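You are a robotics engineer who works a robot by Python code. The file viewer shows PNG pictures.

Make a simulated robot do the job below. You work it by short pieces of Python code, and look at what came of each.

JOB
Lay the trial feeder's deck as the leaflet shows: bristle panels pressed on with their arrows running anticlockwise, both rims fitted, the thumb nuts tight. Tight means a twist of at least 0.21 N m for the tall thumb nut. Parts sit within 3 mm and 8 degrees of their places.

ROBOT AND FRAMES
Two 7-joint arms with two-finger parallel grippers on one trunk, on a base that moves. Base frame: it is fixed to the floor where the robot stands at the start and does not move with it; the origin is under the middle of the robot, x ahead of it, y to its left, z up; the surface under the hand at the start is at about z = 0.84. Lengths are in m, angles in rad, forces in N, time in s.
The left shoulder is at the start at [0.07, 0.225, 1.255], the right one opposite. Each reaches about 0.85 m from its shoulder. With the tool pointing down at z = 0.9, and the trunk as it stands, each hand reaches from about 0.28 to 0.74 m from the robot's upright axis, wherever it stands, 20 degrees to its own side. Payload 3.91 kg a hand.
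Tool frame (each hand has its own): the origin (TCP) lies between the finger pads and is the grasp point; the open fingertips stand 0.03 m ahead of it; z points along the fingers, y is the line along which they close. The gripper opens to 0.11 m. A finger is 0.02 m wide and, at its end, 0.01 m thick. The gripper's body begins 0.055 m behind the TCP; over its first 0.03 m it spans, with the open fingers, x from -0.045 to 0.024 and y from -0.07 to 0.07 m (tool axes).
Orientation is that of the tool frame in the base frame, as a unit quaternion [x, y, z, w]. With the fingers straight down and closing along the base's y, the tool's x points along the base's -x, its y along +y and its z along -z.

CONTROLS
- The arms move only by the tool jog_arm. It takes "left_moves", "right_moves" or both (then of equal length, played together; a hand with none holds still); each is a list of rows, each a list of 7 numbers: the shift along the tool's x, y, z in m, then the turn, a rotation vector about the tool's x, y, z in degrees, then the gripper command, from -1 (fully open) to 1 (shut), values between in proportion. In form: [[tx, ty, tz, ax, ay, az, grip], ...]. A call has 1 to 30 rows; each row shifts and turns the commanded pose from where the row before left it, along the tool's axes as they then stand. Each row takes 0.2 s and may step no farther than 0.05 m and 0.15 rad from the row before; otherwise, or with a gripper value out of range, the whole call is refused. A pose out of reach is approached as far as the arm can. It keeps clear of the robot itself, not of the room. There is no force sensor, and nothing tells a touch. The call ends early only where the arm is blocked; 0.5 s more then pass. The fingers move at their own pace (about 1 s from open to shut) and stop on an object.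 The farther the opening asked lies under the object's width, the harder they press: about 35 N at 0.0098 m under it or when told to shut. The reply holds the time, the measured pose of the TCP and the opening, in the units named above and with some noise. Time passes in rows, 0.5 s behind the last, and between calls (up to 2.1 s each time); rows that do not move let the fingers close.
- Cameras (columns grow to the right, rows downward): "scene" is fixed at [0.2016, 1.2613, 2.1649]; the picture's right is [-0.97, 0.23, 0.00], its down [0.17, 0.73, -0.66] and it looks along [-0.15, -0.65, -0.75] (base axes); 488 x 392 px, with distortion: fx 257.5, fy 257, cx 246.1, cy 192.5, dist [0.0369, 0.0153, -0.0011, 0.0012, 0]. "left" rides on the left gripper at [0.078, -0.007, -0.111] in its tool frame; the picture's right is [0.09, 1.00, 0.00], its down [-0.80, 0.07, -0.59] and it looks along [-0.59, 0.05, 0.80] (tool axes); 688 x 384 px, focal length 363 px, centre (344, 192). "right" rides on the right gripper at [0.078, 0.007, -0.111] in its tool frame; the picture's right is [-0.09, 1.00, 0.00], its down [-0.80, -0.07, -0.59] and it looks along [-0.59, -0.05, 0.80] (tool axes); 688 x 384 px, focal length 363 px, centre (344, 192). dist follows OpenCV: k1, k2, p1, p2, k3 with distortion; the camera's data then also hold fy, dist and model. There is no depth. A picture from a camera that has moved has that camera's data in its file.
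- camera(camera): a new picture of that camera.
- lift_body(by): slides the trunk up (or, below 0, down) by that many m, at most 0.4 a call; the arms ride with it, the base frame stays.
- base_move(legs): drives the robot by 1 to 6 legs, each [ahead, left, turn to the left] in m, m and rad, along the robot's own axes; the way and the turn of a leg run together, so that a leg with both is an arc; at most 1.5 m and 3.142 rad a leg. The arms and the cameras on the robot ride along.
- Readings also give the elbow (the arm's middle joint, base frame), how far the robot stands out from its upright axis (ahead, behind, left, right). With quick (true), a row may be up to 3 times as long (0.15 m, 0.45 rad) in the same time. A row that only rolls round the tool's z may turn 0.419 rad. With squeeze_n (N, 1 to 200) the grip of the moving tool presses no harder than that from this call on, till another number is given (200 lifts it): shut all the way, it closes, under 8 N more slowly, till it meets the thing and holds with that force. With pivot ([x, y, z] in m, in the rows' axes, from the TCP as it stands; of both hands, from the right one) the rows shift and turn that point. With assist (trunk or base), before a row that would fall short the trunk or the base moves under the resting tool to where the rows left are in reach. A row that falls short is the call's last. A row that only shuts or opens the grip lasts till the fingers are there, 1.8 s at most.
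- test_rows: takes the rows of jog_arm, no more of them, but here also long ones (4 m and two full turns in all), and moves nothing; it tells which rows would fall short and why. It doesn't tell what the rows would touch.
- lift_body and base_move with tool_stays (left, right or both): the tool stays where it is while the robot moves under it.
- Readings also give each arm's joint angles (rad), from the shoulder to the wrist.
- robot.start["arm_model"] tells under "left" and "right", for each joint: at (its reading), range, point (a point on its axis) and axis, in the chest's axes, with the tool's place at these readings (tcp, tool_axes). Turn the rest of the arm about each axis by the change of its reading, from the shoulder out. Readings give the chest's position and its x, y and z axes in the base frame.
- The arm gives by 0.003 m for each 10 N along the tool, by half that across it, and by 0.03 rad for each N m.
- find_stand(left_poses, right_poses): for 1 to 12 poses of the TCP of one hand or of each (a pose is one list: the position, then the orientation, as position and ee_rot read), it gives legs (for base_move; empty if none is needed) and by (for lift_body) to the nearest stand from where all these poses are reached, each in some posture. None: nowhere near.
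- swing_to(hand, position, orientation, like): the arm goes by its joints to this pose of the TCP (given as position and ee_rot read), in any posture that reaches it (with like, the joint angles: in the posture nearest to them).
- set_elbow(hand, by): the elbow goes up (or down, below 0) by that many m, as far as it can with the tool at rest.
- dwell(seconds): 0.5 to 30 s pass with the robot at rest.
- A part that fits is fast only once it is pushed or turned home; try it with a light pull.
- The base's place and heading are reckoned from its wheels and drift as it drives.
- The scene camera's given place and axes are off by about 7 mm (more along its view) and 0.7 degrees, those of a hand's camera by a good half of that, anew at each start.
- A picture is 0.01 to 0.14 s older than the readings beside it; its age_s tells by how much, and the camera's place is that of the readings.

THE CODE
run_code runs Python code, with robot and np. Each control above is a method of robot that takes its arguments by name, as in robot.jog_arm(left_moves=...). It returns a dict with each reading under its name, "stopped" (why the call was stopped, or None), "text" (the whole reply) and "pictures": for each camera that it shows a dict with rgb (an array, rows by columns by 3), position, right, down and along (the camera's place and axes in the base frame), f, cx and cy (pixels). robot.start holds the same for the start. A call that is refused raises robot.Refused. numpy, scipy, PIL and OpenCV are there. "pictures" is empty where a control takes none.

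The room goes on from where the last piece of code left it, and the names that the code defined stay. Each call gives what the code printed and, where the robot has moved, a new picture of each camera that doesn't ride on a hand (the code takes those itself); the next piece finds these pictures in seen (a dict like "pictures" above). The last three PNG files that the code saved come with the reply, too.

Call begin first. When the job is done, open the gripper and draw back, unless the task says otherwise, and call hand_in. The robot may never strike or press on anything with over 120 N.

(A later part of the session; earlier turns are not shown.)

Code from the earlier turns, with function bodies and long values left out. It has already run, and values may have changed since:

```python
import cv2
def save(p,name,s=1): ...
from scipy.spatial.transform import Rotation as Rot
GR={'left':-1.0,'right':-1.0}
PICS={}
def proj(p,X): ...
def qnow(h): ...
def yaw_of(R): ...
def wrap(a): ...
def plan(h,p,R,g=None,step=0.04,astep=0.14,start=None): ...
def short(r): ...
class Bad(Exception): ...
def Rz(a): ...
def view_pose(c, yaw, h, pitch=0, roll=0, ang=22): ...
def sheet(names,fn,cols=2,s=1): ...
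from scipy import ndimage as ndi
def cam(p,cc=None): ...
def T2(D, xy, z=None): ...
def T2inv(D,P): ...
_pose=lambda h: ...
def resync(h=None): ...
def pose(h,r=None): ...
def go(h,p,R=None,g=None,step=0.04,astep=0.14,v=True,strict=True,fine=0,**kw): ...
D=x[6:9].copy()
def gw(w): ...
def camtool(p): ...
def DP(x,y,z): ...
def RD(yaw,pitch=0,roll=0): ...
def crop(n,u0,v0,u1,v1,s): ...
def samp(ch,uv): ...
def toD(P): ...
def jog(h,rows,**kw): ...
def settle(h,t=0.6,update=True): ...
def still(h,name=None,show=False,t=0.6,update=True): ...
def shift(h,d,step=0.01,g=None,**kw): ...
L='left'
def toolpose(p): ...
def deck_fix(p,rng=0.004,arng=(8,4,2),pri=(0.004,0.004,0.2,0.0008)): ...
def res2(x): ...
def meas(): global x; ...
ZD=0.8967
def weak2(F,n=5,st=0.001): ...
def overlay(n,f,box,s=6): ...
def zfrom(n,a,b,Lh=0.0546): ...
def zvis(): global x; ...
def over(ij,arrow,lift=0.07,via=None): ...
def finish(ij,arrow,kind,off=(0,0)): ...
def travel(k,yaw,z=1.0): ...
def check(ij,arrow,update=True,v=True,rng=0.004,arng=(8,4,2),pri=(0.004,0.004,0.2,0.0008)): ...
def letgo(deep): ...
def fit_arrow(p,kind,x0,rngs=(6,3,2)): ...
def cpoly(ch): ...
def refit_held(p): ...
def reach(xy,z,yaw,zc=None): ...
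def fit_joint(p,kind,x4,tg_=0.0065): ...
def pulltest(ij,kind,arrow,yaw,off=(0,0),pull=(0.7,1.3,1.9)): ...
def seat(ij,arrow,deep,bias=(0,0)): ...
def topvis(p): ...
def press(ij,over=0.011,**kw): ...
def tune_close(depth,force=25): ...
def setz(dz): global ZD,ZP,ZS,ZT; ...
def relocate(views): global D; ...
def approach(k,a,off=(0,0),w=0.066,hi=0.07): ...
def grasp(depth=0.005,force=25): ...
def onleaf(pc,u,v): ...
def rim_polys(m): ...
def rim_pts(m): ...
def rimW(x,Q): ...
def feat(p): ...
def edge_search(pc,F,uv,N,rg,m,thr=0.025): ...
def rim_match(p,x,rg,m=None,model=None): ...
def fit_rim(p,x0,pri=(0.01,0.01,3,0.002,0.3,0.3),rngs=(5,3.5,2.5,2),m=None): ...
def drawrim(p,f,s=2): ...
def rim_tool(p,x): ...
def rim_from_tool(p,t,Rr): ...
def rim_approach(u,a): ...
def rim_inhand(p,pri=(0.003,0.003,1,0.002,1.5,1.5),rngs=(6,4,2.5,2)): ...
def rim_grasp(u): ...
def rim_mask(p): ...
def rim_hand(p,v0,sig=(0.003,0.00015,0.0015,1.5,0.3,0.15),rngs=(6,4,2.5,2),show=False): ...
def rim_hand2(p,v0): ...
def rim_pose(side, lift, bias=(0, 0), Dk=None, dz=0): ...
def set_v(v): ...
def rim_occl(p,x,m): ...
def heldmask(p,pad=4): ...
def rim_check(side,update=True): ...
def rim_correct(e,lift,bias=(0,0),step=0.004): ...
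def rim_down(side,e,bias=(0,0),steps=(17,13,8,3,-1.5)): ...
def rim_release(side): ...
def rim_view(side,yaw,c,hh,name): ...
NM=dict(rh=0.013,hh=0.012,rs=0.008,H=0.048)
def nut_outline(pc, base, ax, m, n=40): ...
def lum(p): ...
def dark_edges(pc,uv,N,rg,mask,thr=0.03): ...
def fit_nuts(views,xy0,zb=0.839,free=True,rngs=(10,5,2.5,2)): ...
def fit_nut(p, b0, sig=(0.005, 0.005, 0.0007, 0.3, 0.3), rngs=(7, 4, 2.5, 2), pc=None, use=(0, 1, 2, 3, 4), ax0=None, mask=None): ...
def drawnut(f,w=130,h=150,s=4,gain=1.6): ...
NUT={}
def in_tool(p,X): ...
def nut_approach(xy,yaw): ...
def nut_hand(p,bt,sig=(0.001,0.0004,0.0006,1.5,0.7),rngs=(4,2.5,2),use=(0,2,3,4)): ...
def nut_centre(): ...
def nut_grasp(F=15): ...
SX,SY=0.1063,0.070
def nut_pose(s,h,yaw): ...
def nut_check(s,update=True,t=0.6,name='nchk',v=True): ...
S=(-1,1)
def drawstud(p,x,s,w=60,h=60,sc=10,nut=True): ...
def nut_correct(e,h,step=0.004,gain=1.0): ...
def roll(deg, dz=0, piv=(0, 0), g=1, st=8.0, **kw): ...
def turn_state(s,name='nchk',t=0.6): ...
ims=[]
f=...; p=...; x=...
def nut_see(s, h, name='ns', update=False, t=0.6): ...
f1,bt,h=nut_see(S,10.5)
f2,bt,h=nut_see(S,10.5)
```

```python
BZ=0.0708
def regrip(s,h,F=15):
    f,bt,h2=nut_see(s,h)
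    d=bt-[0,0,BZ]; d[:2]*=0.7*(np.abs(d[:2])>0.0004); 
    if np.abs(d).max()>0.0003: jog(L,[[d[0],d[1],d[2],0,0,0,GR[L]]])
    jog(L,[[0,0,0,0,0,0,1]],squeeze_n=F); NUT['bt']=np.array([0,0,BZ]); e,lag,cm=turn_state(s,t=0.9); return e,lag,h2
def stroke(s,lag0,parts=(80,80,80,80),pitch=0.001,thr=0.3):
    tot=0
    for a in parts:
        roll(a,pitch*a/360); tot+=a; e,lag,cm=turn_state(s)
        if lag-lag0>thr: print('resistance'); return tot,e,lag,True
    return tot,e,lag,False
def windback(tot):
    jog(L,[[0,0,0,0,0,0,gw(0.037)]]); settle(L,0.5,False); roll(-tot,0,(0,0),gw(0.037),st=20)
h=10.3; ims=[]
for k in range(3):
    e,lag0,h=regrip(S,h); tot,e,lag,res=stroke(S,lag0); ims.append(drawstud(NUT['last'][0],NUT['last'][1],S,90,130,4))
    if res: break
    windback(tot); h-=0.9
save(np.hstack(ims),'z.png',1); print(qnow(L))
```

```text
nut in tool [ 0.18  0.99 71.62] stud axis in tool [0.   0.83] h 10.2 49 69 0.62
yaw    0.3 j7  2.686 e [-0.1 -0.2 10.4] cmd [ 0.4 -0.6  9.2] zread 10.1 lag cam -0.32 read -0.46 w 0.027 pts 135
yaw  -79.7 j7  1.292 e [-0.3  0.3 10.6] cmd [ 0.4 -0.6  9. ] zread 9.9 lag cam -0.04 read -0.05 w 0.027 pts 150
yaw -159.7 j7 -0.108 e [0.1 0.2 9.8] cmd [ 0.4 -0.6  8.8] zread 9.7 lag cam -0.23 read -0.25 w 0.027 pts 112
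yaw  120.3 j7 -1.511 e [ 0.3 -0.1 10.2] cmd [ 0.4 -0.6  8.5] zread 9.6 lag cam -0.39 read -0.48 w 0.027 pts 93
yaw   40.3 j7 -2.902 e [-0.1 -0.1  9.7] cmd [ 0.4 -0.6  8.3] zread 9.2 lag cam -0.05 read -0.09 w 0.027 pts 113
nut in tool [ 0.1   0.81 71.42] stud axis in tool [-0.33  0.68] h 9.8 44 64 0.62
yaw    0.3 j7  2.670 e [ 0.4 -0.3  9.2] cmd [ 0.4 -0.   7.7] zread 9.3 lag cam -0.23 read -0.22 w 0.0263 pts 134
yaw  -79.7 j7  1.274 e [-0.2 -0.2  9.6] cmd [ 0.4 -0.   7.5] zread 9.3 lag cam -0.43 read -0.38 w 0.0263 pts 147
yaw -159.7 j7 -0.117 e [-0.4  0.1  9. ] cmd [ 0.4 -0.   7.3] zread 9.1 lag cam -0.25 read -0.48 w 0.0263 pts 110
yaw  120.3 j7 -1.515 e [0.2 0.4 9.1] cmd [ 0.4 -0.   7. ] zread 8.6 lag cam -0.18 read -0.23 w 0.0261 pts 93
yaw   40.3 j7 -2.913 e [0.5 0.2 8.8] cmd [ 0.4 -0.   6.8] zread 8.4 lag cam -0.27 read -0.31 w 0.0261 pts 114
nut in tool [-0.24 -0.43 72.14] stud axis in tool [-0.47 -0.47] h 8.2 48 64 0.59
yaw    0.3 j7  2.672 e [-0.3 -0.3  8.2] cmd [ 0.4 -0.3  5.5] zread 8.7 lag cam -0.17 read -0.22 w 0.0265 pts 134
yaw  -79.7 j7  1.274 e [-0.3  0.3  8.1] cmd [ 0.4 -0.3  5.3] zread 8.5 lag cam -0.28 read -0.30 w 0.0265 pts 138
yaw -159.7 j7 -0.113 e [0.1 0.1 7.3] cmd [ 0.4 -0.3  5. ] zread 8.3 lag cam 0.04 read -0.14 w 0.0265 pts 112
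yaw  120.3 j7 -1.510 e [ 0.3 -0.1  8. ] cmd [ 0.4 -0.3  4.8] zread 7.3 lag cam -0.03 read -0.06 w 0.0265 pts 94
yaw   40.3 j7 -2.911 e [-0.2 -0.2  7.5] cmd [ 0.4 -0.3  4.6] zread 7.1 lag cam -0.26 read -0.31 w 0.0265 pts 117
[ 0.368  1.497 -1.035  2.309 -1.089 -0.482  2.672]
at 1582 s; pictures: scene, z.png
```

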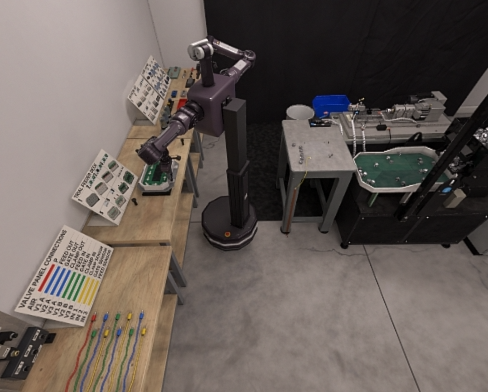

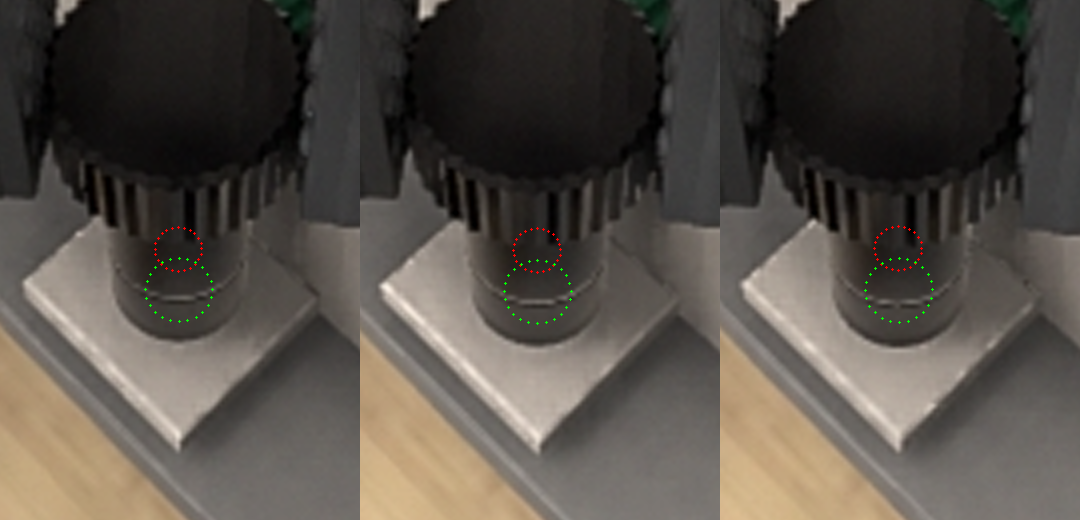

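```python
LOG=[]
h=7.4; ims=[]
for k in range(3):
    e,lag0,h=regrip(S,h); tot,e,lag,res=stroke(S,-0.2,parts=(40,)*8,thr=0.45); ims.append(drawstud(NUT['last'][0],NUT['last'][1],S,90,130,4))
    if res: break
    windback(tot); h-=0.9
save(np.hstack(ims),'z.png',1); print(qnow(L),tot,res)
```

```text
nut in tool [ 0.11 -0.23 71.69] stud axis in tool [-0.05 -0.32] h 7.0 43 63 0.63
yaw    0.3 j7  2.670 e [ 0.1 -0.1  7. ] cmd [ 0.4 -0.3  3.7] zread 7.3 lag cam -0.30 read -0.35 w 0.027 pts 129
yaw  -39.7 j7  1.976 e [-0.   0.1  6.9] cmd [ 0.4 -0.3  3.6] zread 7.2 lag cam -0.14 read -0.07 w 0.027 pts 87
yaw  -79.7 j7  1.274 e [-0.5  0.2  7.8] cmd [ 0.4 -0.3  3.5] zread 7.1 lag cam -0.14 read -0.14 w 0.0268 pts 141
yaw -119.7 j7  0.576 e [-0.3  0.2  7. ] cmd [ 0.4 -0.3  3.4] zread 7.1 lag cam -0.26 read -0.32 w 0.0268 pts 102
yaw -159.7 j7 -0.122 e [-0.1 -0.1  6.6] cmd [ 0.4 -0.3  3.3] zread 8.0 lag cam -0.02 read -0.14 w 0.027 pts 111
yaw  160.3 j7 -0.813 e [-0.   0.3  7.3] cmd [ 0.4 -0.3  3.1] zread 8.0 lag cam 0.10 read -0.04 w 0.0272 pts 47
yaw  120.3 j7 -1.513 e [ 0.4 -0.1  8. ] cmd [ 0.4 -0.3  3. ] zread 8.5 lag cam -0.16 read -0.23 w 0.0266 pts 94
yaw   80.3 j7 -2.218 e [ 0.3 -0.3  8.3] cmd [ 0.4 -0.3  2.9] zread 8.3 lag cam -0.26 read -0.31 w 0.0261 pts 129
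yaw   40.3 j7 -2.911 e [0.3 0.1 8.3] cmd [ 0.4 -0.3  2.8] zread 8.5 lag cam -0.12 read -0.20 w 0.0267 pts 112
nut in tool [ 0.83  0.03 70.66] stud axis in tool [ 0.1  -0.07] h 8.4 45 67 0.61
yaw    0.3 j7  2.672 e [-0.9 -0.2  8.9] cmd [-0.2 -0.3  3. ] zread 9.1 lag cam -0.22 read -0.33 w 0.0264 pts 135
yaw  -39.7 j7  1.983 e [-0.2  0.3  8.1] cmd [-0.2 -0.3  2.8] zread 8.8 lag cam 0.16 read 0.19 w 0.0267 pts 87
yaw  -79.7 j7  1.285 e [-0.3  1.   8. ] cmd [-0.2 -0.3  2.7] zread 8.0 lag cam -0.06 read -0.14 w 0.027 pts 139
yaw -119.7 j7  0.583 e [0.2 0.8 7.5] cmd [-0.2 -0.3  2.6] zread 7.7 lag cam 0.20 read 0.19 w 0.0268 pts 111
yaw -159.7 j7 -0.120 e [-0.4 -0.1  6.8] cmd [-0.2 -0.3  2.5] zread 8.0 lag cam -0.10 read -0.14 w 0.0265 pts 111
yaw  160.3 j7 -0.819 e [0.  0.3 7.5] cmd [-0.2 -0.3  2.4] zread 8.2 lag cam 0.02 read 0.07 w 0.0264 pts 47
yaw  120.3 j7 -1.517 e [0.  0.3 7.9] cmd [-0.2 -0.3  2.3] zread 8.5 lag cam -0.10 read -0.23 w 0.0263 pts 93
yaw   80.3 j7 -2.213 e [0.3 0.5 7.4] cmd [-0.2 -0.3  2.2] zread 6.0 lag cam -0.04 read -0.15 w 0.0269 pts 129
yaw   40.3 j7 -2.913 e [0.5 0.2 7.6] cmd [-0.2 -0.3  2.1] zread 6.0 lag cam -0.06 read -0.20 w 0.0269 pts 114
nut in tool [-0.28 -0.52 69.87] stud axis in tool [-0.83 -0.63] h 7.8 46 64 0.6
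yaw    0.3 j7  2.660 e [-0.5 -0.4  8. ] cmd [-0.2 -0.7  3. ] zread 7.5 lag cam -0.37 read -0.33 w 0.0265 pts 127
yaw  -39.7 j7  1.983 e [-0.4  0.6  8.8] cmd [-0.2 -0.7  2.9] zread 9.4 lag cam 0.16 read 0.19 w 0.0268 pts 87
yaw  -79.7 j7  1.272 e [-0.2 -0.1  9.2] cmd [-0.2 -0.7  2.8] zread 9.0 lag cam 0.06 read -0.05 w 0.0271 pts 147
yaw -119.7 j7  0.583 e [-0.1  0.6  9.6] cmd [-0.2 -0.7  2.7] zread 7.8 lag cam 0.27 read 0.19 w 0.0267 pts 114
resistance
[ 0.311  1.491 -0.974  2.306 -1.096 -0.485  0.583] 120 True
at 1642 s; pictures: scene, z.png
```

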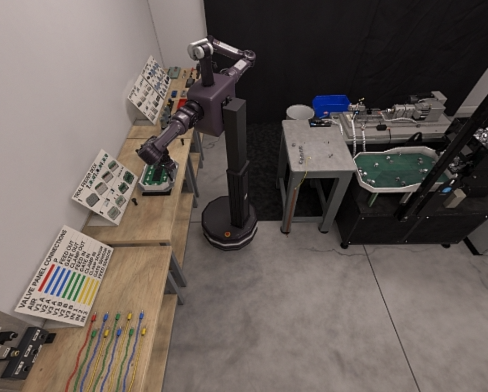

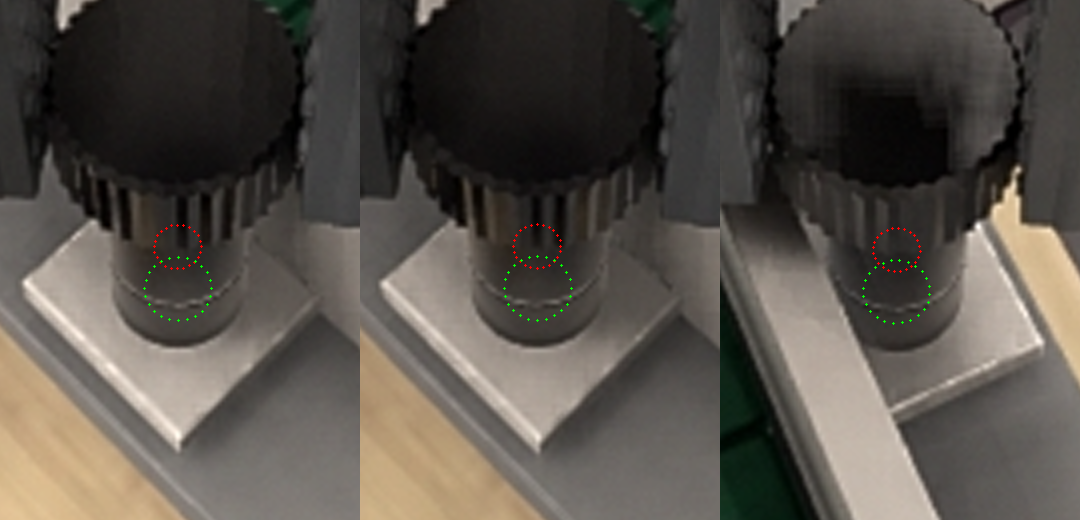

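```python
def yaw_cam(n=3,t=0.5,name='yc'):
    ys=[];js=[];zs=[]
    for i in range(n):
        p=still(L,name,update=False,t=t); x,o=deck_fix(p,pri=(0.003,0.003,1.0,0.001)); tp,R=toolpose(p); ys.append(wrap(yaw_of(R)-x[2])); js.append(qnow(L)); zs.append(np.r_[T2inv(x[:3],tp)[0],tp[2]-x[3]])
    print('yaw',np.round(ys,3),'j7',[q[6] for q in js],'w',p['w'],'pos',(np.mean(zs,0)*1000).round(1),'q',js[-1][:6]); return np.mean(ys),js[-1]
y0,q0=yaw_cam(name='y0'); jog(L,[[0,0,0,0,0,0,gw(0.037)]]); y1,q1=yaw_cam(name='y1'); print('spring-back %.3f deg -> %.2f Nm'%(y0-y1,np.radians(y0-y1)/0.03),(q0-q1))
sheet(['y0','y1'],'z.png',2,1.3)
```

```text
yaw [-119.444 -119.444 -119.449] j7 [np.float64(0.583), np.float64(0.583), np.float64(0.581)] w 0.0267 pos [-105.9   70.7  975.9] q [ 0.311  1.491 -0.974  2.307 -1.096 -0.485]
yaw [-119.955 -119.94  -119.934] j7 [np.float64(0.578), np.float64(0.578), np.float64(0.578)] w 0.0365 pos [-106.7   69.7  976.1] q [ 0.312  1.485 -0.974  2.306 -1.103 -0.485]
spring-back 0.497 deg -> 0.29 Nm [-0.001  0.006  0.     0.001  0.007  0.     0.003]
at 1646 s; pictures: scene, z.png
```

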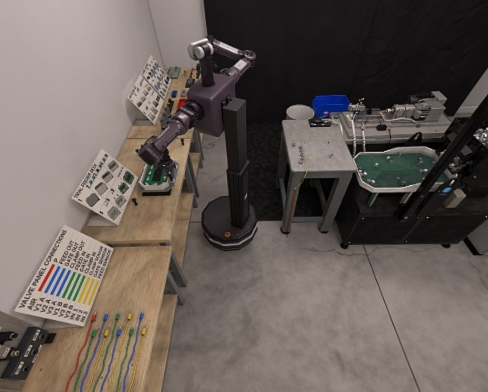

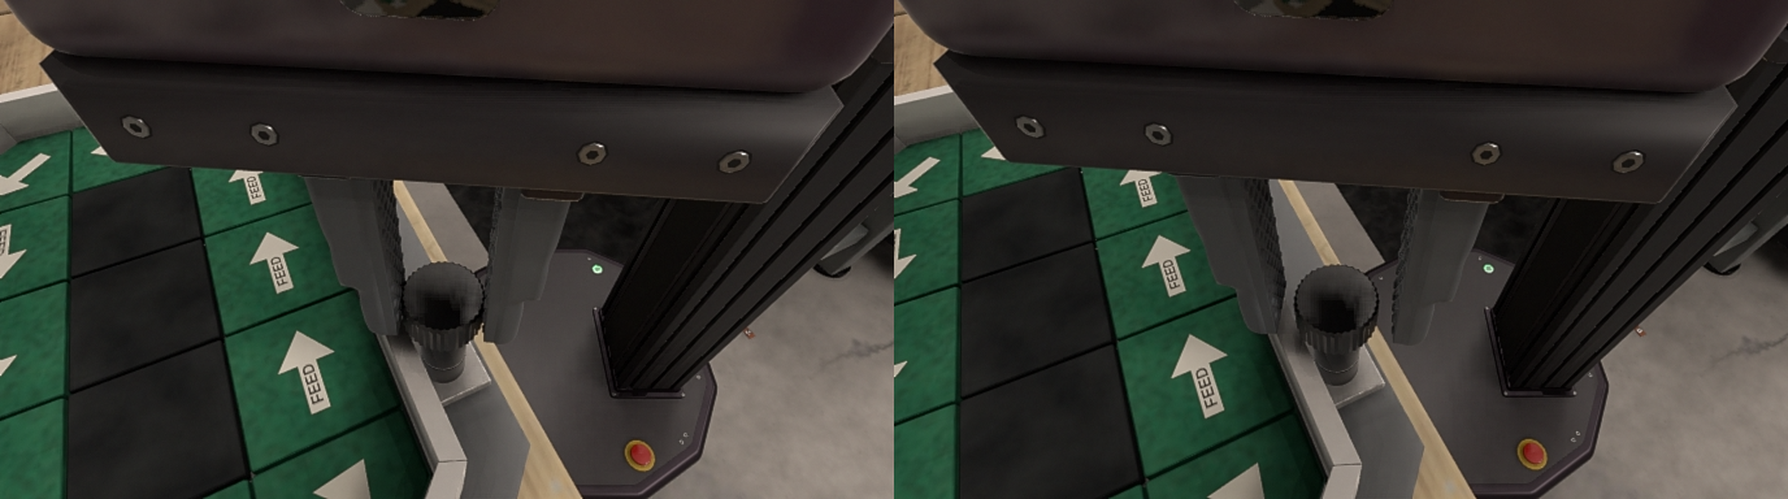

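```python
def knurl_strip(p,top,pc=None,dz=0.0,rs=np.linspace(0.011,0.0165,23),na=720):
    # polar unwrap of the top plane in the tool frame; top = centre of the head's top face (tool frame)
    pc=camtool(p); a=np.linspace(0,2*np.pi,na,endpoint=False); P=top+np.stack([rs[:,None]*np.cos(a),rs[:,None]*np.sin(a),0*rs[:,None]*a+dz],-1)
    return samp(np.log(lum(p)+0.04),proj(pc,P.reshape(-1,3)).reshape(len(rs),na,2))
ims=[]
for nm,bt in [('ng1',np.array([-0.001,0.0002,0.0703])),('na2',np.array([-0.00063,0.0003,0.0701])),('y0',np.array([0,0,0.0725])),('y1',np.array([0,0,0.0725]))]:
    s=knurl_strip(PICS[nm],bt-[0,0,NM['H']]); ims.append(cv2.resize(np.clip((s+3.2)*90,0,255).astype(np.uint8),None,fx=2,fy=5,interpolation=cv2.INTER_CUBIC))
    row=s[9:14].mean(0); row=row-ndi.gaussian_filter1d(row,15,mode='wrap'); Fq=np.abs(np.fft.rfft(row)); print(nm,np.argsort(-Fq[20:70])[:4]+20)
save(np.dstack([np.vstack(ims)]*3),'z.png',1)
```

```text
ng1 [36 37 35 23]
na2 [37 36 34 39]
y0 [36 35 30 20]
y1 [36 34 35 40]
at 1646 s; pictures: z.png
```

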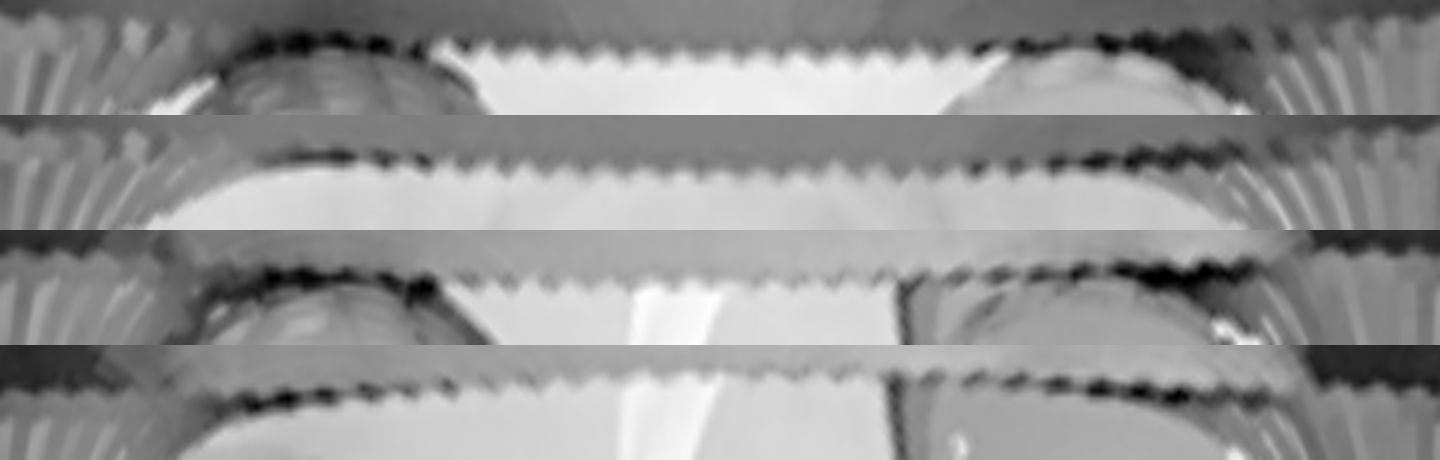

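```python
def knurl_phase(p,top):
    s=knurl_strip(p,top); rs=np.linspace(0.011,0.0165,23); row=s[(rs>0.0127)&(rs<0.0147)].mean(0); row=row-ndi.gaussian_filter1d(row,12,mode='wrap'); a=np.arange(720)*0.5
    w=np.exp(-0.5*((a-180)/25)**2); row=np.clip(row,-0.25,0.25); c=(w*-row*np.exp(1j*np.radians(36*a))).sum()/w.sum(); return np.degrees(np.angle(c))/36,abs(c)
def tstate(top,name='ts',t=0.5):
    p=still(L,name,update=False,t=t); x,o=deck_fix(p,pri=(0.003,0.003,1.0,0.001)); tp,R=toolpose(p); y=wrap(yaw_of(R)-x[2]); yc=wrap(yaw_of(pose(L)[1])-D[2]); ph,am=knurl_phase(p,top); q=qnow(L)
    print('cmd %7.2f lag %5.2f j7 %6.3f j7-cmd %6.1f mrad  knurl %5.2f (%.3f) w %.4f'%(yc,wrap(y-yc),q[6],1000*wrap(np.degrees(q[6])-yc-TS.get('j0',0))*np.pi/180,ph,am,p['w']),(np.r_[T2inv(x[:3],tp)[0],tp[2]-x[3]]*1000).round(1),q[:6]); return y,q[6],ph
TS={'j0':np.degrees(qnow(L)[6])-wrap(yaw_of(pose(L)[1])-D[2])}
# centre on the stud axis first
p=PICS['y1']; x,o=deck_fix(p,pri=(0.003,0.003,1.0,0.001)); bt=in_tool(p,T2(x[:3],[S[0]*SX,S[1]*SY],ZD+x[3]+0.007)[0]); print(bt*1000)
jog(L,[[bt[0]*0.6,bt[1]*0.6,bt[2]-BZ,0,0,0,GR[L]]]); top=np.array([0,0,BZ-NM['H']]); tstate(top)
jog(L,[[0,0,0,0,0,0,1]],squeeze_n=35); tstate(top,t=1.0)
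for k in range(12):
    roll(4); tstate(top,'ts%d'%k)
```

```text
[ 0.4467  0.5166 73.6713]
cmd -119.71 lag -0.25 j7  0.569 j7-cmd   -9.0 mrad  knurl -2.79 (0.044) w 0.0365 [-106.3   70.   972.8] [ 0.307  1.482 -0.977  2.297 -1.096 -0.49 ]
cmd -119.71 lag -0.22 j7  0.567 j7-cmd  -11.0 mrad  knurl -3.02 (0.045) w 0.0262 [-106.6   70.   972.6] [ 0.304  1.485 -0.981  2.302 -1.084 -0.503]
cmd -123.71 lag  0.08 j7  0.504 j7-cmd   -4.2 mrad  knurl  4.54 (0.028) w 0.0261 [-106.2   70.3  972.7] [ 0.304  1.485 -0.981  2.302 -1.086 -0.503]
cmd -127.71 lag  0.03 j7  0.433 j7-cmd   -5.4 mrad  knurl  2.82 (0.014) w 0.0258 [-106.    70.4  972.5] [ 0.305  1.482 -0.979  2.299 -1.093 -0.494]
cmd -131.71 lag  0.11 j7  0.358 j7-cmd  -10.6 mrad  knurl  1.62 (0.016) w 0.0257 [-106.1   70.3  972.8] [ 0.304  1.489 -0.979  2.299 -1.08  -0.489]
cmd -135.71 lag  0.20 j7  0.290 j7-cmd   -8.7 mrad  knurl -0.86 (0.013) w 0.0257 [-106.2   70.2  972.2] [ 0.304  1.489 -0.981  2.299 -1.08  -0.489]
cmd -139.71 lag  0.41 j7  0.223 j7-cmd   -5.9 mrad  knurl -1.66 (0.022) w 0.0257 [-106.    70.3  972.4] [ 0.305  1.489 -0.981  2.299 -1.08  -0.49 ]
cmd -143.71 lag  0.97 j7  0.164 j7-cmd    4.9 mrad  knurl -4.03 (0.031) w 0.0258 [-105.8   70.3  972.5] [ 0.305  1.489 -0.981  2.299 -1.08  -0.49 ]
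cmd -147.71 lag  0.74 j7  0.091 j7-cmd    1.7 mrad  knurl  1.41 (0.038) w 0.0260 [-105.8   70.3  972.2] [ 0.305  1.489 -0.981  2.299 -1.082 -0.49 ]
cmd -151.71 lag  0.92 j7  0.024 j7-cmd    4.5 mrad  knurl -1.77 (0.028) w 0.0265 [-105.7   70.3  972.2] [ 0.305  1.487 -0.981  2.299 -1.084 -0.49 ]
cmd -155.71 lag  0.84 j7 -0.042 j7-cmd    8.3 mrad  knurl -4.85 (0.042) w 0.0265 [-106.1   70.   972.2] [ 0.309  1.478 -0.979  2.295 -1.094 -0.494]
cmd -159.71 lag  0.49 j7 -0.119 j7-cmd    1.1 mrad  knurl -1.38 (0.006) w 0.0263 [-106.4   70.   972.6] [ 0.309  1.48  -0.981  2.295 -1.093 -0.487]
cmd -163.71 lag  0.24 j7 -0.188 j7-cmd    2.0 mrad  knurl  3.11 (0.017) w 0.0261 [-106.9   69.8  972.1] [ 0.311  1.475 -0.981  2.295 -1.101 -0.494]
cmd -167.71 lag  0.30 j7 -0.260 j7-cmd   -0.2 mrad  knurl -3.70 (0.019) w 0.0260 [-106.5   70.   972.1] [ 0.309  1.48  -0.983  2.297 -1.093 -0.492]
at 1662 s; pictures: scene
```

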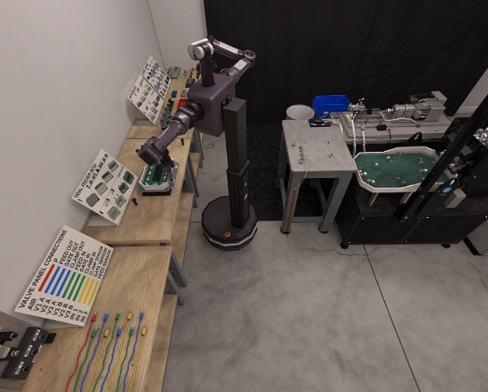

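```python
for k in range(4):
    roll(3.5); y,q7,ph=tstate(top)
    if wrap(y-wrap(yaw_of(pose(L)[1])-D[2]))>0.8: break
y0,q0=yaw_cam(2,name='y0'); jog(L,[[0,0,0,0,0,0,gw(0.037)]]); y1,q1=yaw_cam(2,name='y1'); print('spring-back %.3f deg -> %.2f Nm'%(wrap(y0-y1),np.radians(wrap(y0-y1))/0.03),(q0-q1)); tstate(top)
shift(L,[0,0,0.05],0.01)
p,R=view_pose(DP(-SX,SY,ZD+0.02),D[2]-70,0.22,0,0,34); print(toD(p),p[2]); go(L,p,R,g=-1); p=still(L,'nv1'); save(np.ascontiguousarray(p['rgb'][::-1,::-1]),'z.png',2)
```

```text
cmd -171.21 lag  0.70 j7 -0.312 j7-cmd    8.9 mrad  knurl -2.78 (0.014) w 0.0259 [-106.8   70.1  971.9] [ 0.309  1.478 -0.983  2.299 -1.093 -0.501]
cmd -174.72 lag  0.94 j7 -0.374 j7-cmd    7.9 mrad  knurl  3.93 (0.022) w 0.0257 [-106.6   70.2  972.1] [ 0.309  1.48  -0.983  2.295 -1.091 -0.49 ]
yaw [-173.797 -173.815] j7 [np.float64(-0.374), np.float64(-0.375)] w 0.0257 pos [-106.6   70.2  972.1] q [ 0.309  1.48  -0.983  2.295 -1.091 -0.49 ]
yaw [-174.817 -174.83 ] j7 [np.float64(-0.396), np.float64(-0.396)] w 0.0372 pos [-106.1   70.4  971.7] q [ 0.305  1.485 -0.986  2.299 -1.079 -0.501]
spring-back 1.017 deg -> 0.59 Nm [ 0.004 -0.005  0.003 -0.004 -0.012  0.011  0.021]
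cmd -174.72 lag -0.12 j7 -0.396 j7-cmd  -14.1 mrad  knurl  0.17 (0.017) w 0.0372 [-106.1   70.5  971.7] [ 0.305  1.485 -0.986  2.299 -1.079 -0.501]
[-0.1304  0.1361 14.9854] 1.0244292958519987
left [0.4118 0.0027 1.0244] dev [0.  0.3 5.3] rdev [ 0.02 -0.32 -0.04] w 0.1097 q [ 0.36  1.96 -1.12  2.5  -0.81 -0.3   1.31]
large deviation [0.3 0.2 5.3]
at 1673 s; pictures: scene, z.png
```

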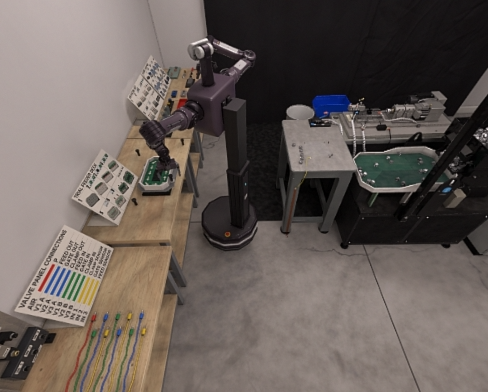

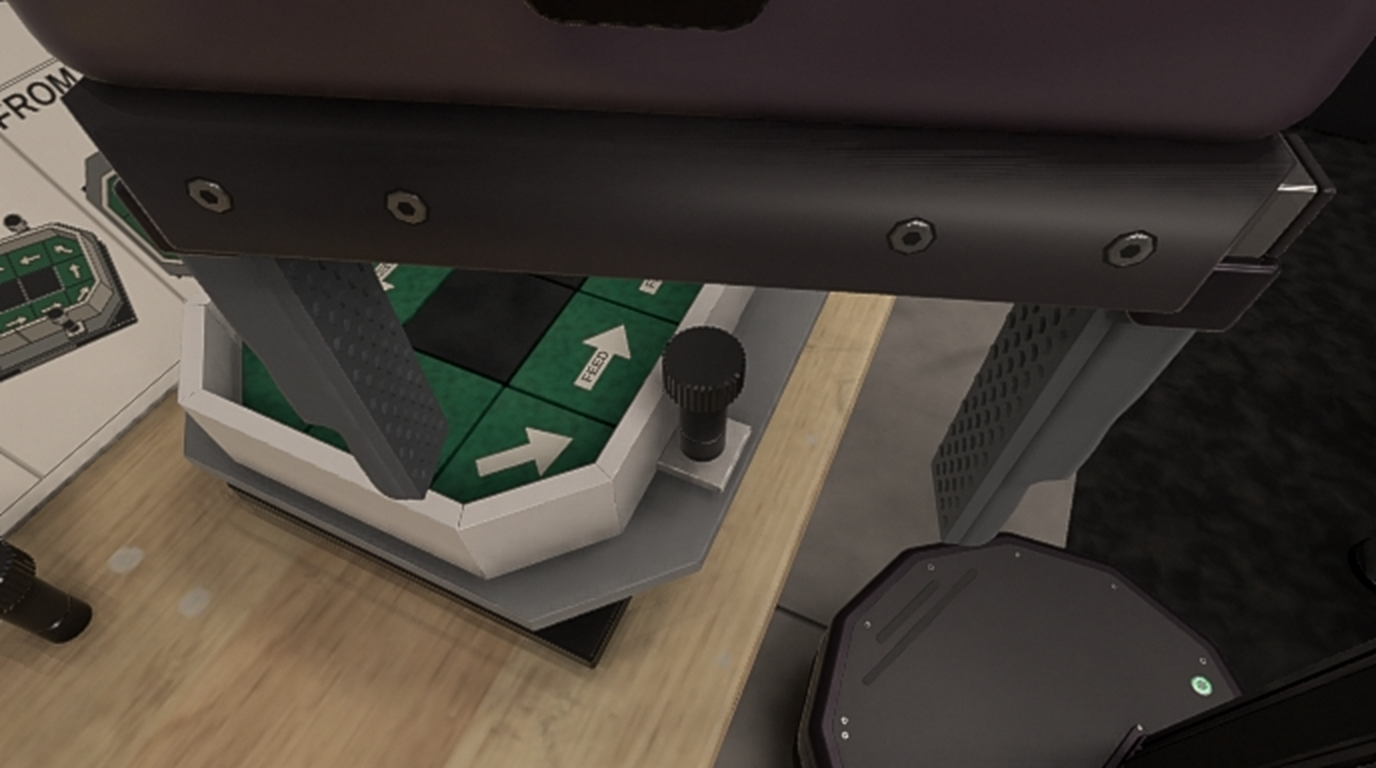

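```python
resync(L)
for pit in (40,-40):
    p,R=view_pose(DP(-SX,SY,ZD+0.008),D[2]-80,0.06,pit,0,33); print(pit,toD(p)[:2],p[2],Rz(-D[2]).apply(R.apply([0,0,1])).round(2))
```

```text
40 [-0.1176  0.1342] 0.9285357962213423 [ 0.11 -0.63 -0.77]
-40 [-0.107   0.0742] 0.8282609291102421 [-0.11  0.63 -0.77]
at 1673 s; pictures: none, as the robot has not moved
```

```python
def test_to(p,R):
    rows=plan(L,p,R,None,0.1,0.3); return robot.test_rows(left_moves=rows)['text']
R=RD(-80,40); p=DP(-0.135,0.225,0.925)
go(L,DP(-0.135,0.24,1.02),RD(-80),v=False); print(test_to(p,R))
go(L,DP(-0.135,0.24,0.98),R); go(L,p,R,step=0.02); pp=still(L,'low1')
c=proj(cam(pp),DP(-SX,SY,ZD+0.015))[0]; u,v=688-int(c[0]),384-int(c[1]); print(u,v)
save(np.ascontiguousarray(pp['rgb'][::-1,::-1]),'a.png',2); save(np.clip(crop('low1',u-60,v-65,u+60,v+35,8)*1.4,0,255).astype(np.uint8),'z.png',1)
```

```text
every row is in reach
left [0.4324 0.1046 0.98  ] dev [-0.1  0.1 -0.5] rdev [0.14 0.17 0.19] w 0.1097 q [ 0.48  1.98 -1.94  1.91  0.22  0.64  0.58]
left [0.4287 0.09   0.925 ] dev [0.1 0.3 0.5] rdev [0.14 0.17 0.19] w 0.1097 q [ 0.51  1.78 -2.03  1.79  0.33  0.56  0.62]
353 168
at 1678 s; pictures: scene, a.png, z.png
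```

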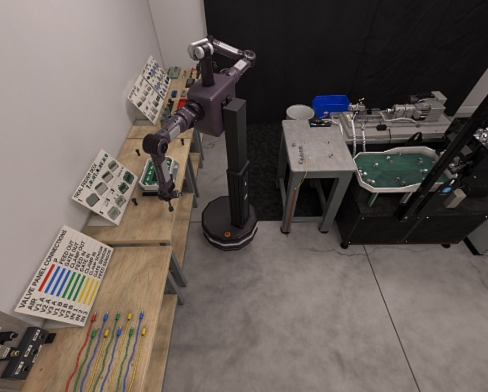

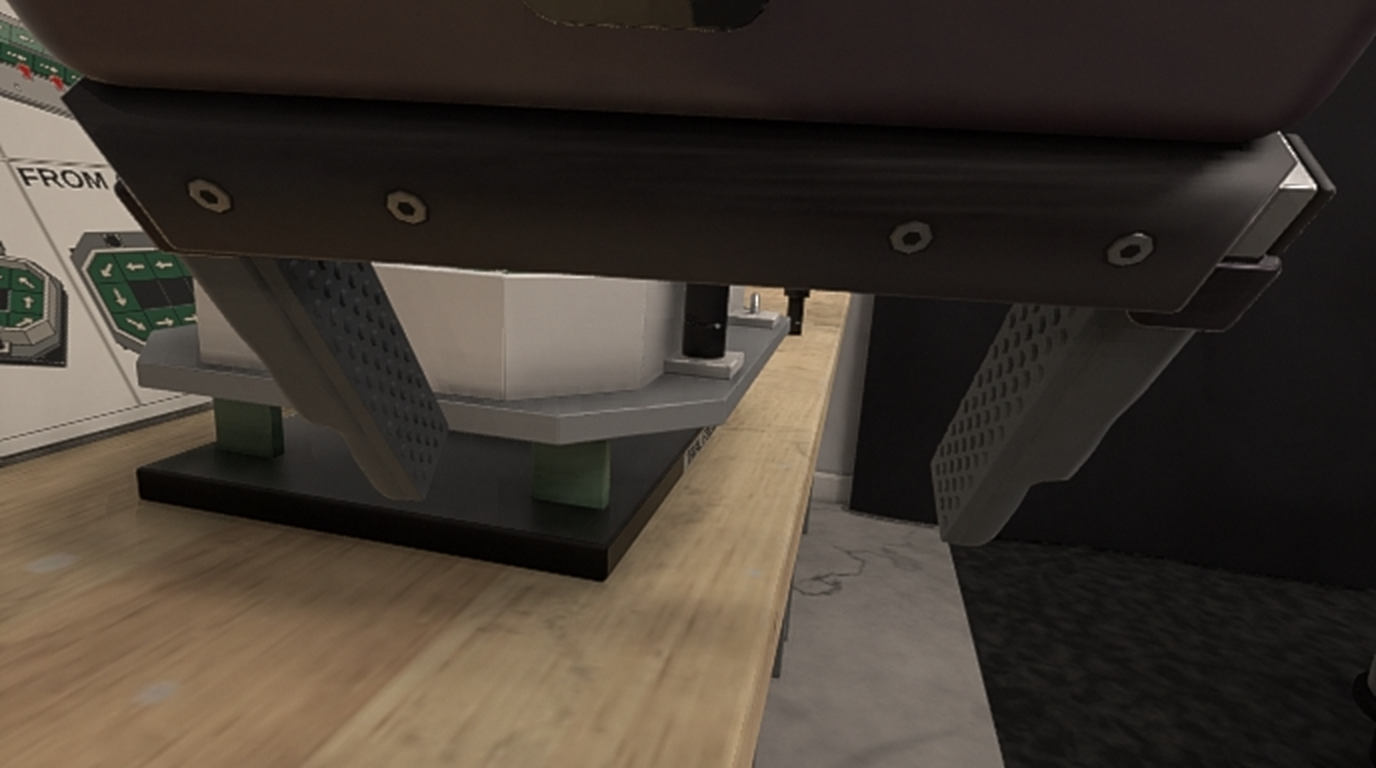

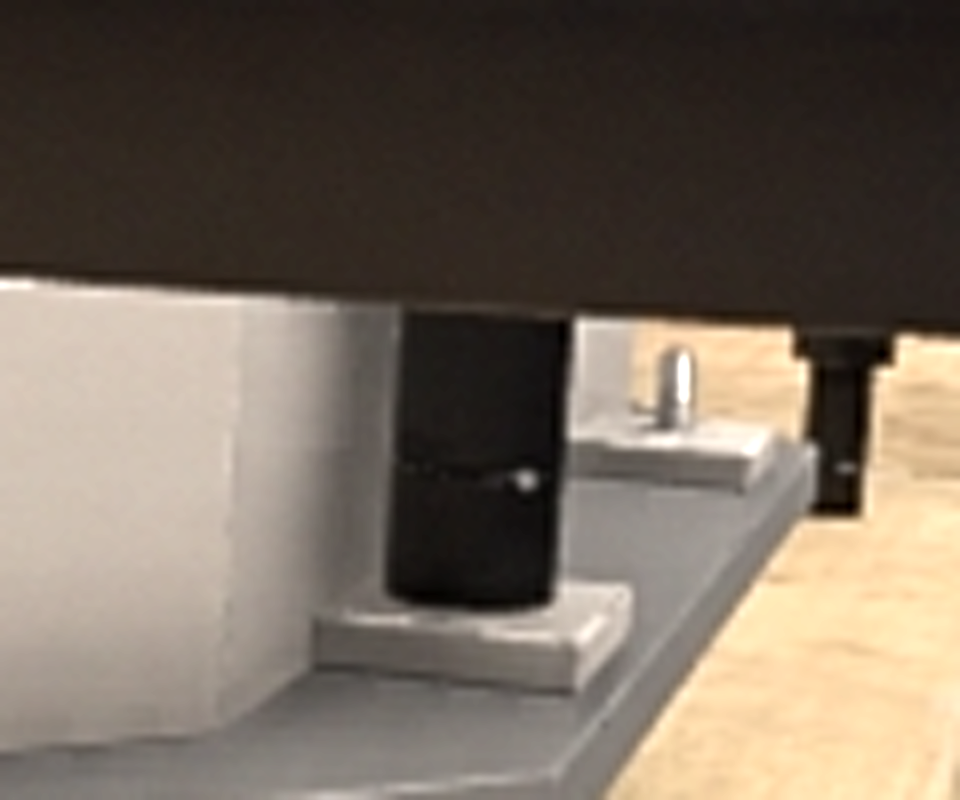

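```python
go(L,DP(-0.135,0.25,0.99),RD(-80,40),v=False); go(L,DP(-0.05,0.26,1.03),RD(-40),v=False); go(L,DP(0.1159,0.2239,1.0),RD(0))
nut_approach((0.1159,0.2239),0); nut_centre(); print(qnow(L))
```

```text
left [0.672  0.0284 1.    ] dev [ 0.6  1.2 -0.7] rdev [-0.01 -0.11  0.07] w 0.1097 q [ 0.56  1.45 -0.88  1.48 -1.25 -0.07  1.98]
[0.1155 0.2257] z 0.8382 64 71 0.4 in tool [  0.8   1.2 122.2]
[0.1152 0.2254] z 0.8382 71 71 0.32 in tool [ 0.5  0.  93.3]
[0.116 0.224] z 0.8388 67 70 0.36 in tool [ 0.4 -0.1 71.8]
in tool [ 0.4  -0.07 71.89] 68 71 0.38
[ 0.483  1.292 -0.939  1.285 -1.077 -0.117  1.873]
at 1689 s; pictures: scene, z.png
```

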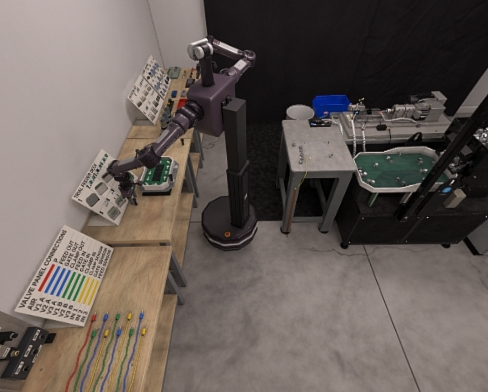

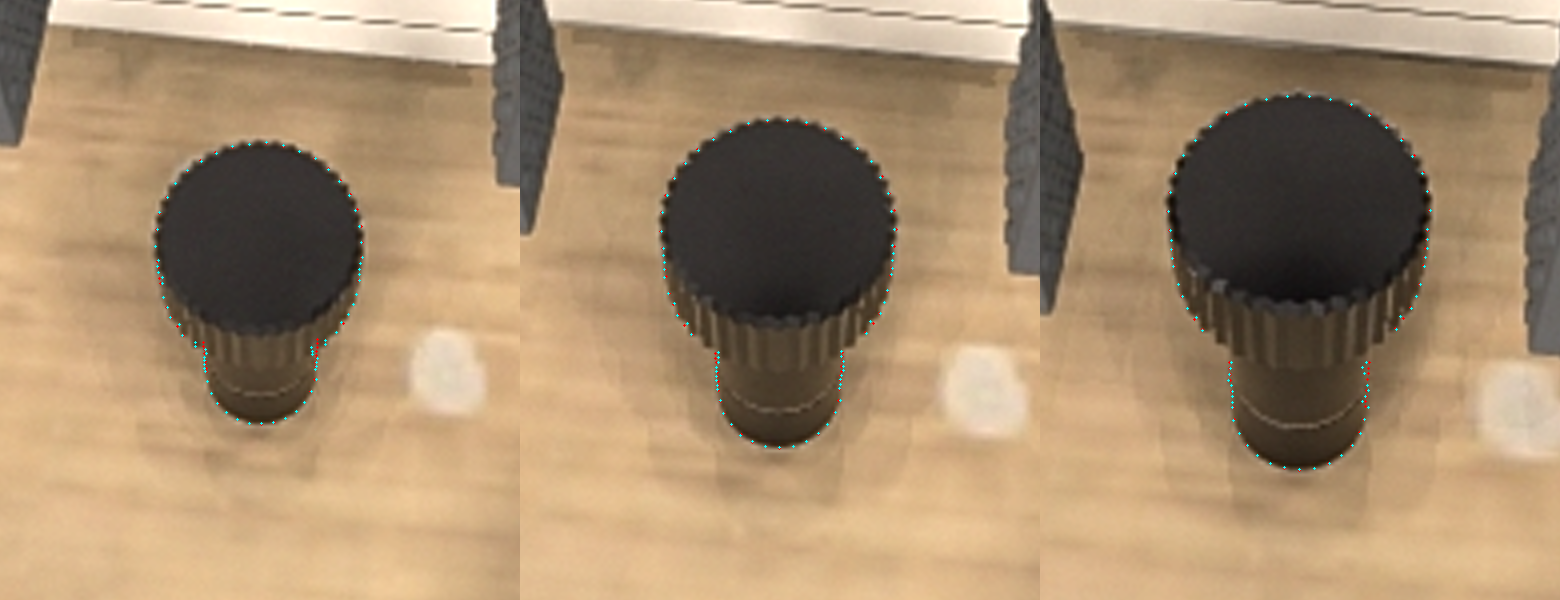

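```python
nut_grasp()
shift(L,[0,0,1.035-pose(L)[0][2]],0.02)
S=(1,1); pp,RR=nut_pose(S,0.068,28); go(L,pp,RR,step=0.03)
e=nut_check(S)
r=robot.test_rows(left_moves=[[0,0,0.058,0,0,0,1]]+[[0,0,0,0,0,20,1]]*16); print(r['text'])
p,x,o=NUT['last']; save(drawstud(p,x,S),'a.png',1); save(np.ascontiguousarray(p['rgb'][::-1,::-1]),'b.png',2)
```

```text
in hand: base [ 0.22  0.04 71.95] head [ 0.05  0.31 71.95] tilt [-0.22  0.33] 42 47 0.4 w 0.0265
in hand: base [ 0.29 -0.04 71.73] head [-0.    0.23 71.73] tilt [-0.36  0.33] 47 48 0.31 w 0.0265
left [ 0.6258 -0.1185  1.0352] dev [-0.2 -0.1  0.5] rdev [ 0.13 -0.1  -0.14] w 0.0265 q [ 0.98  1.23 -1.13  1.67 -1.47 -0.2   2.88]
err [-0.96 -1.69 67.95] (by readings [-0.5  0.3 67.9] ) give 0.0 dyaw 0.10 [((1, 1), 7, 0.23), ((1, 2), 33, 0.17)]
every row is in reach
at 1698 s; pictures: scene, z.png, a.png, b.png
```

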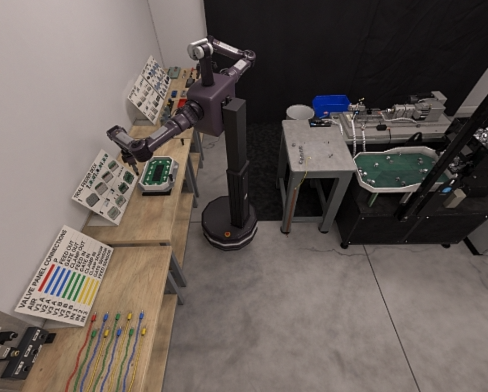

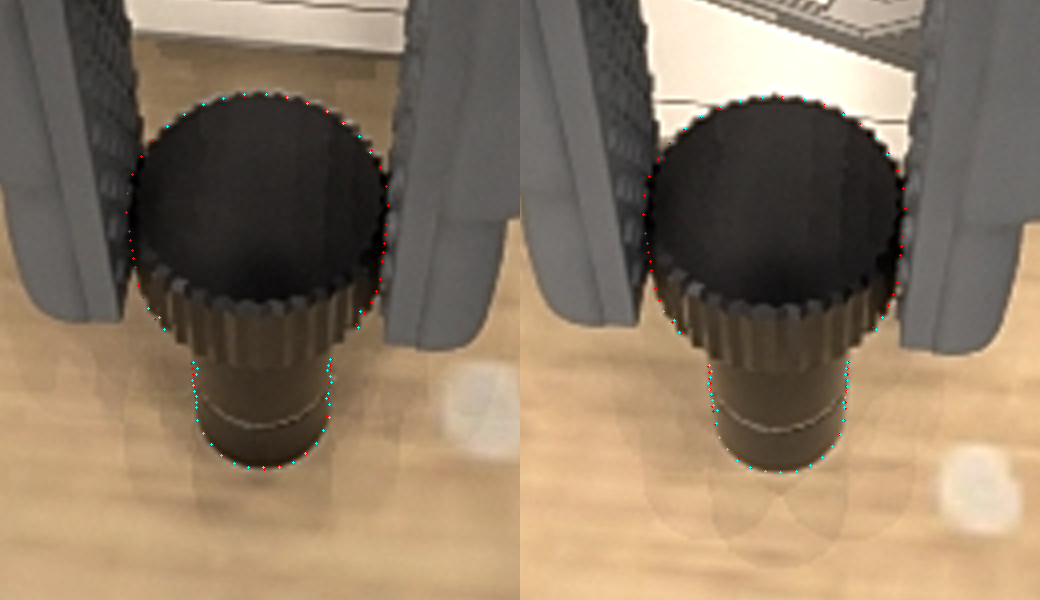

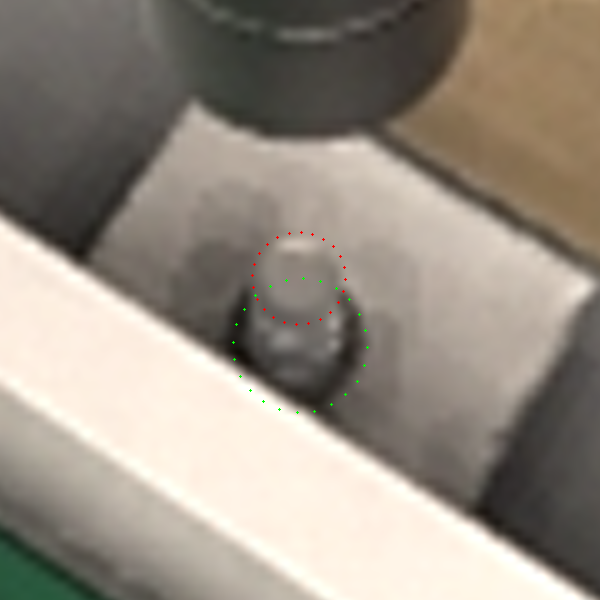

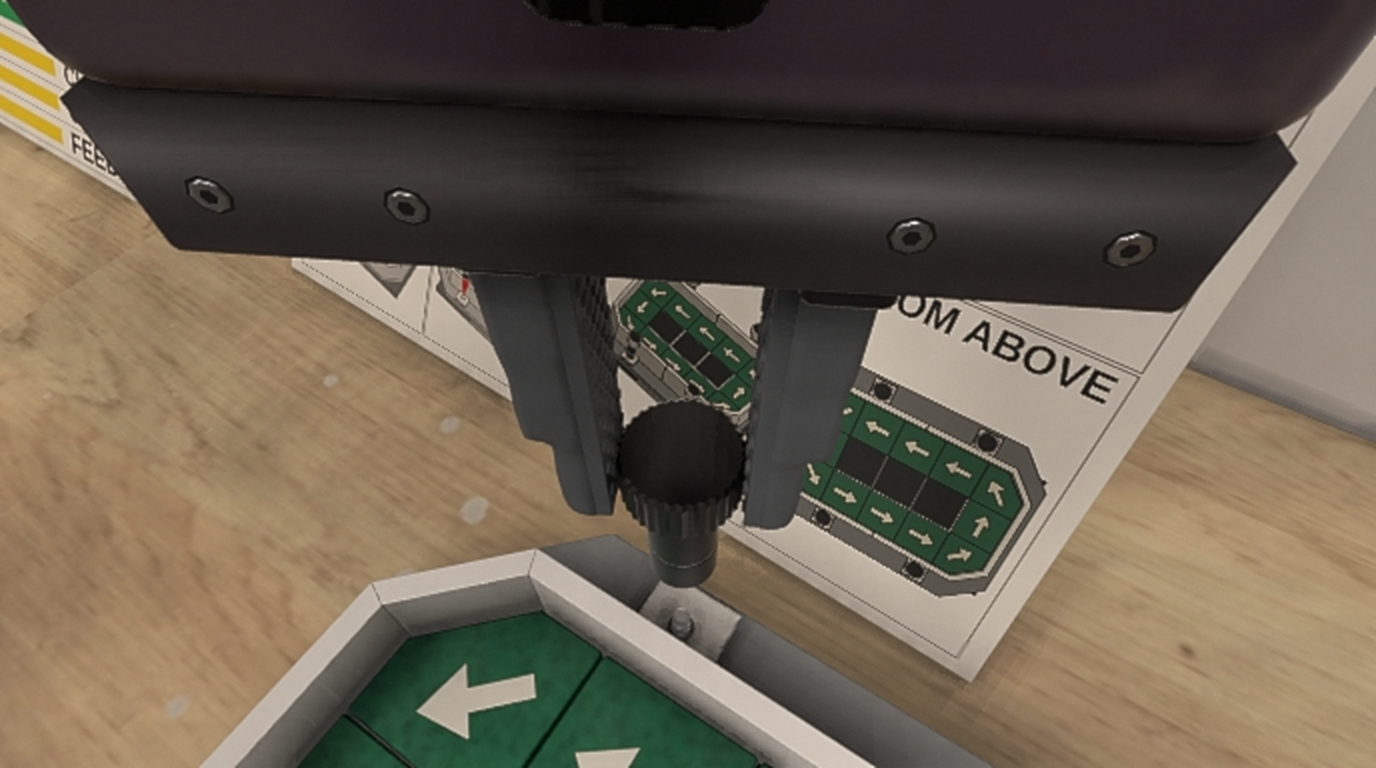

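```python
def nut_place(s):
    e=nut_check(s); nut_correct(e,30); e=nut_check(s); nut_correct(e,23); e=nut_check(s); nut_correct(e,20,0.002); e=nut_check(s)
    if np.hypot(*e[:2])>0.9: nut_correct(e,20,0.002); e=nut_check(s)
    nut_correct(e,16.5,0.0015,0.7); h=16.5; e=nut_check(s,False)
    while h>9 and e[2]-h<2.0:
        shift(L,[0,0,-0.0017],0.001); h-=1.7; print('cmd',round(h,1),end=' '); e=nut_check(s,False)
    p,x,o=NUT['last']; f=nut_hand(p,NUT['x'][:3],sig=(0.0003,0.0003,0.001,0.5,0.5)); save(np.hstack([drawstud(p,x,s),drawnut(f)]),'z.png',1); return e,h
pp,RR=nut_pose(S,0.058,-90); go(L,pp,RR,step=0.03)
e,hc=nut_place(S)
```

```text
left [ 0.6255 -0.1189  1.0252] dev [-1.9  0.1 -0.8] rdev [-0.16  0.02 -0.01] w 0.0265 q [ 1.14  1.24 -1.37  1.68 -1.37 -0.16  0.83]
err [-1.2  -0.6  58.17] (by readings [ 0.5  0.5 57.5] ) give -0.2 dyaw -0.02 [((1, 0), 10, 0.27), ((1, 1), 32, 0.25), ((1, 2), 18, 0.26), ((-1, 2), 7, 0.17), ((-1, 1), 32, 0.31), ((-1, 0), 32, 0.31), ((-1, -1), 24, 0.34)]
err [-0.09 -0.32 29.84] (by readings [ 0.1 -0.1 29. ] ) give 0.8 dyaw 0.05 [((1, 0), 13, 0.3), ((1, 1), 32, 0.26), ((1, 2), 21, 0.19), ((0, 2), 14, 0.21), ((-1, 2), 9, 0.26), ((-1, 1), 32, 0.29), ((-1, 0), 32, 0.33)]
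err [ 0.33  0.71 23.62] (by readings [-0.2  1.  23.2] ) give -0.4 dyaw -0.01 [((1, 0), 13, 0.28), ((1, 1), 32, 0.24), ((1, 2), 23, 0.22), ((0, 2), 16, 0.21), ((-1, 2), 8, 0.32), ((-1, 1), 32, 0.29), ((-1, 0), 32, 0.36)]
err [ 0.17 -0.33 20.41] (by readings [ 0.6  0.5 19.7] ) give 0.7 dyaw -0.01 [((1, 0), 14, 0.26), ((1, 1), 32, 0.26), ((1, 2), 23, 0.22), ((0, 2), 15, 0.2), ((-1, 2), 7, 0.34), ((-1, 1), 32, 0.28), ((-1, 0), 32, 0.32)]
err [ 0.06  0.03 16.52] (by readings [ 1.4  0.9 15. ] ) give 0.7 dyaw 0.06 [((1, 0), 14, 0.31), ((1, 1), 32, 0.27), ((1, 2), 24, 0.24), ((0, 2), 17, 0.21), ((-1, 2), 6, 0.29), ((-1, 1), 32, 0.27), ((-1, 0), 32, 0.31)]
cmd 14.8 err [-0.06  0.12 14.42] (by readings [ 0.1 -0.1 13.6] ) give 0.9 dyaw -0.03 [((1, 0), 12, 0.28), ((1, 1), 32, 0.27), ((1, 2), 24, 0.23), ((0, 2), 17, 0.17), ((-1, 2), 6, 0.38), ((-1, 1), 32, 0.33), ((-1, 0), 32, 0.37)]
cmd 13.1 err [-0.16  0.35 11.46] (by readings [-0.7  1.  10.4] ) give -1.9 dyaw -0.01 [((1, 0), 13, 0.29), ((1, 1), 32, 0.24), ((1, 2), 25, 0.21), ((0, 2), 17, 0.22), ((-1, 1), 32, 0.31), ((-1, 0), 32, 0.33)]
cmd 11.4 err [-0.17  0.35 11.44] (by readings [-0.7  1.  10.4] ) give -0.2 dyaw -0.01 [((1, 0), 13, 0.28), ((1, 1), 32, 0.26), ((1, 2), 25, 0.2), ((0, 2), 17, 0.22), ((-1, 1), 32, 0.29), ((-1, 0), 32, 0.34)]
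cmd 9.7 err [-0.2   0.31 11.18] (by readings [-1.   0.8 10.9] ) give 2.3 dyaw 0.03 [((1, 0), 13, 0.3), ((1, 1), 32, 0.26), ((1, 2), 25, 0.17), ((0, 2), 17, 0.26), ((-1, 1), 31, 0.22), ((-1, 0), 31, 0.31)]
cmd 8.0 err [ 0.03  0.52 11.96] (by readings [1.7 2.5 9.9] ) give 4.0 dyaw 0.07 [((1, 0), 13, 0.19), ((1, 1), 32, 0.24), ((1, 2), 25, 0.22), ((0, 2), 17, 0.18), ((-1, 1), 32, 0.29), ((-1, 0), 32, 0.3)]
in hand: base [-0.14  0.5  72.53] head [-0.1   0.31 72.53] tilt [ 0.05 -0.24] 33 41 0.58 w 0.0264
at 1715 s; pictures: scene, z.png
```

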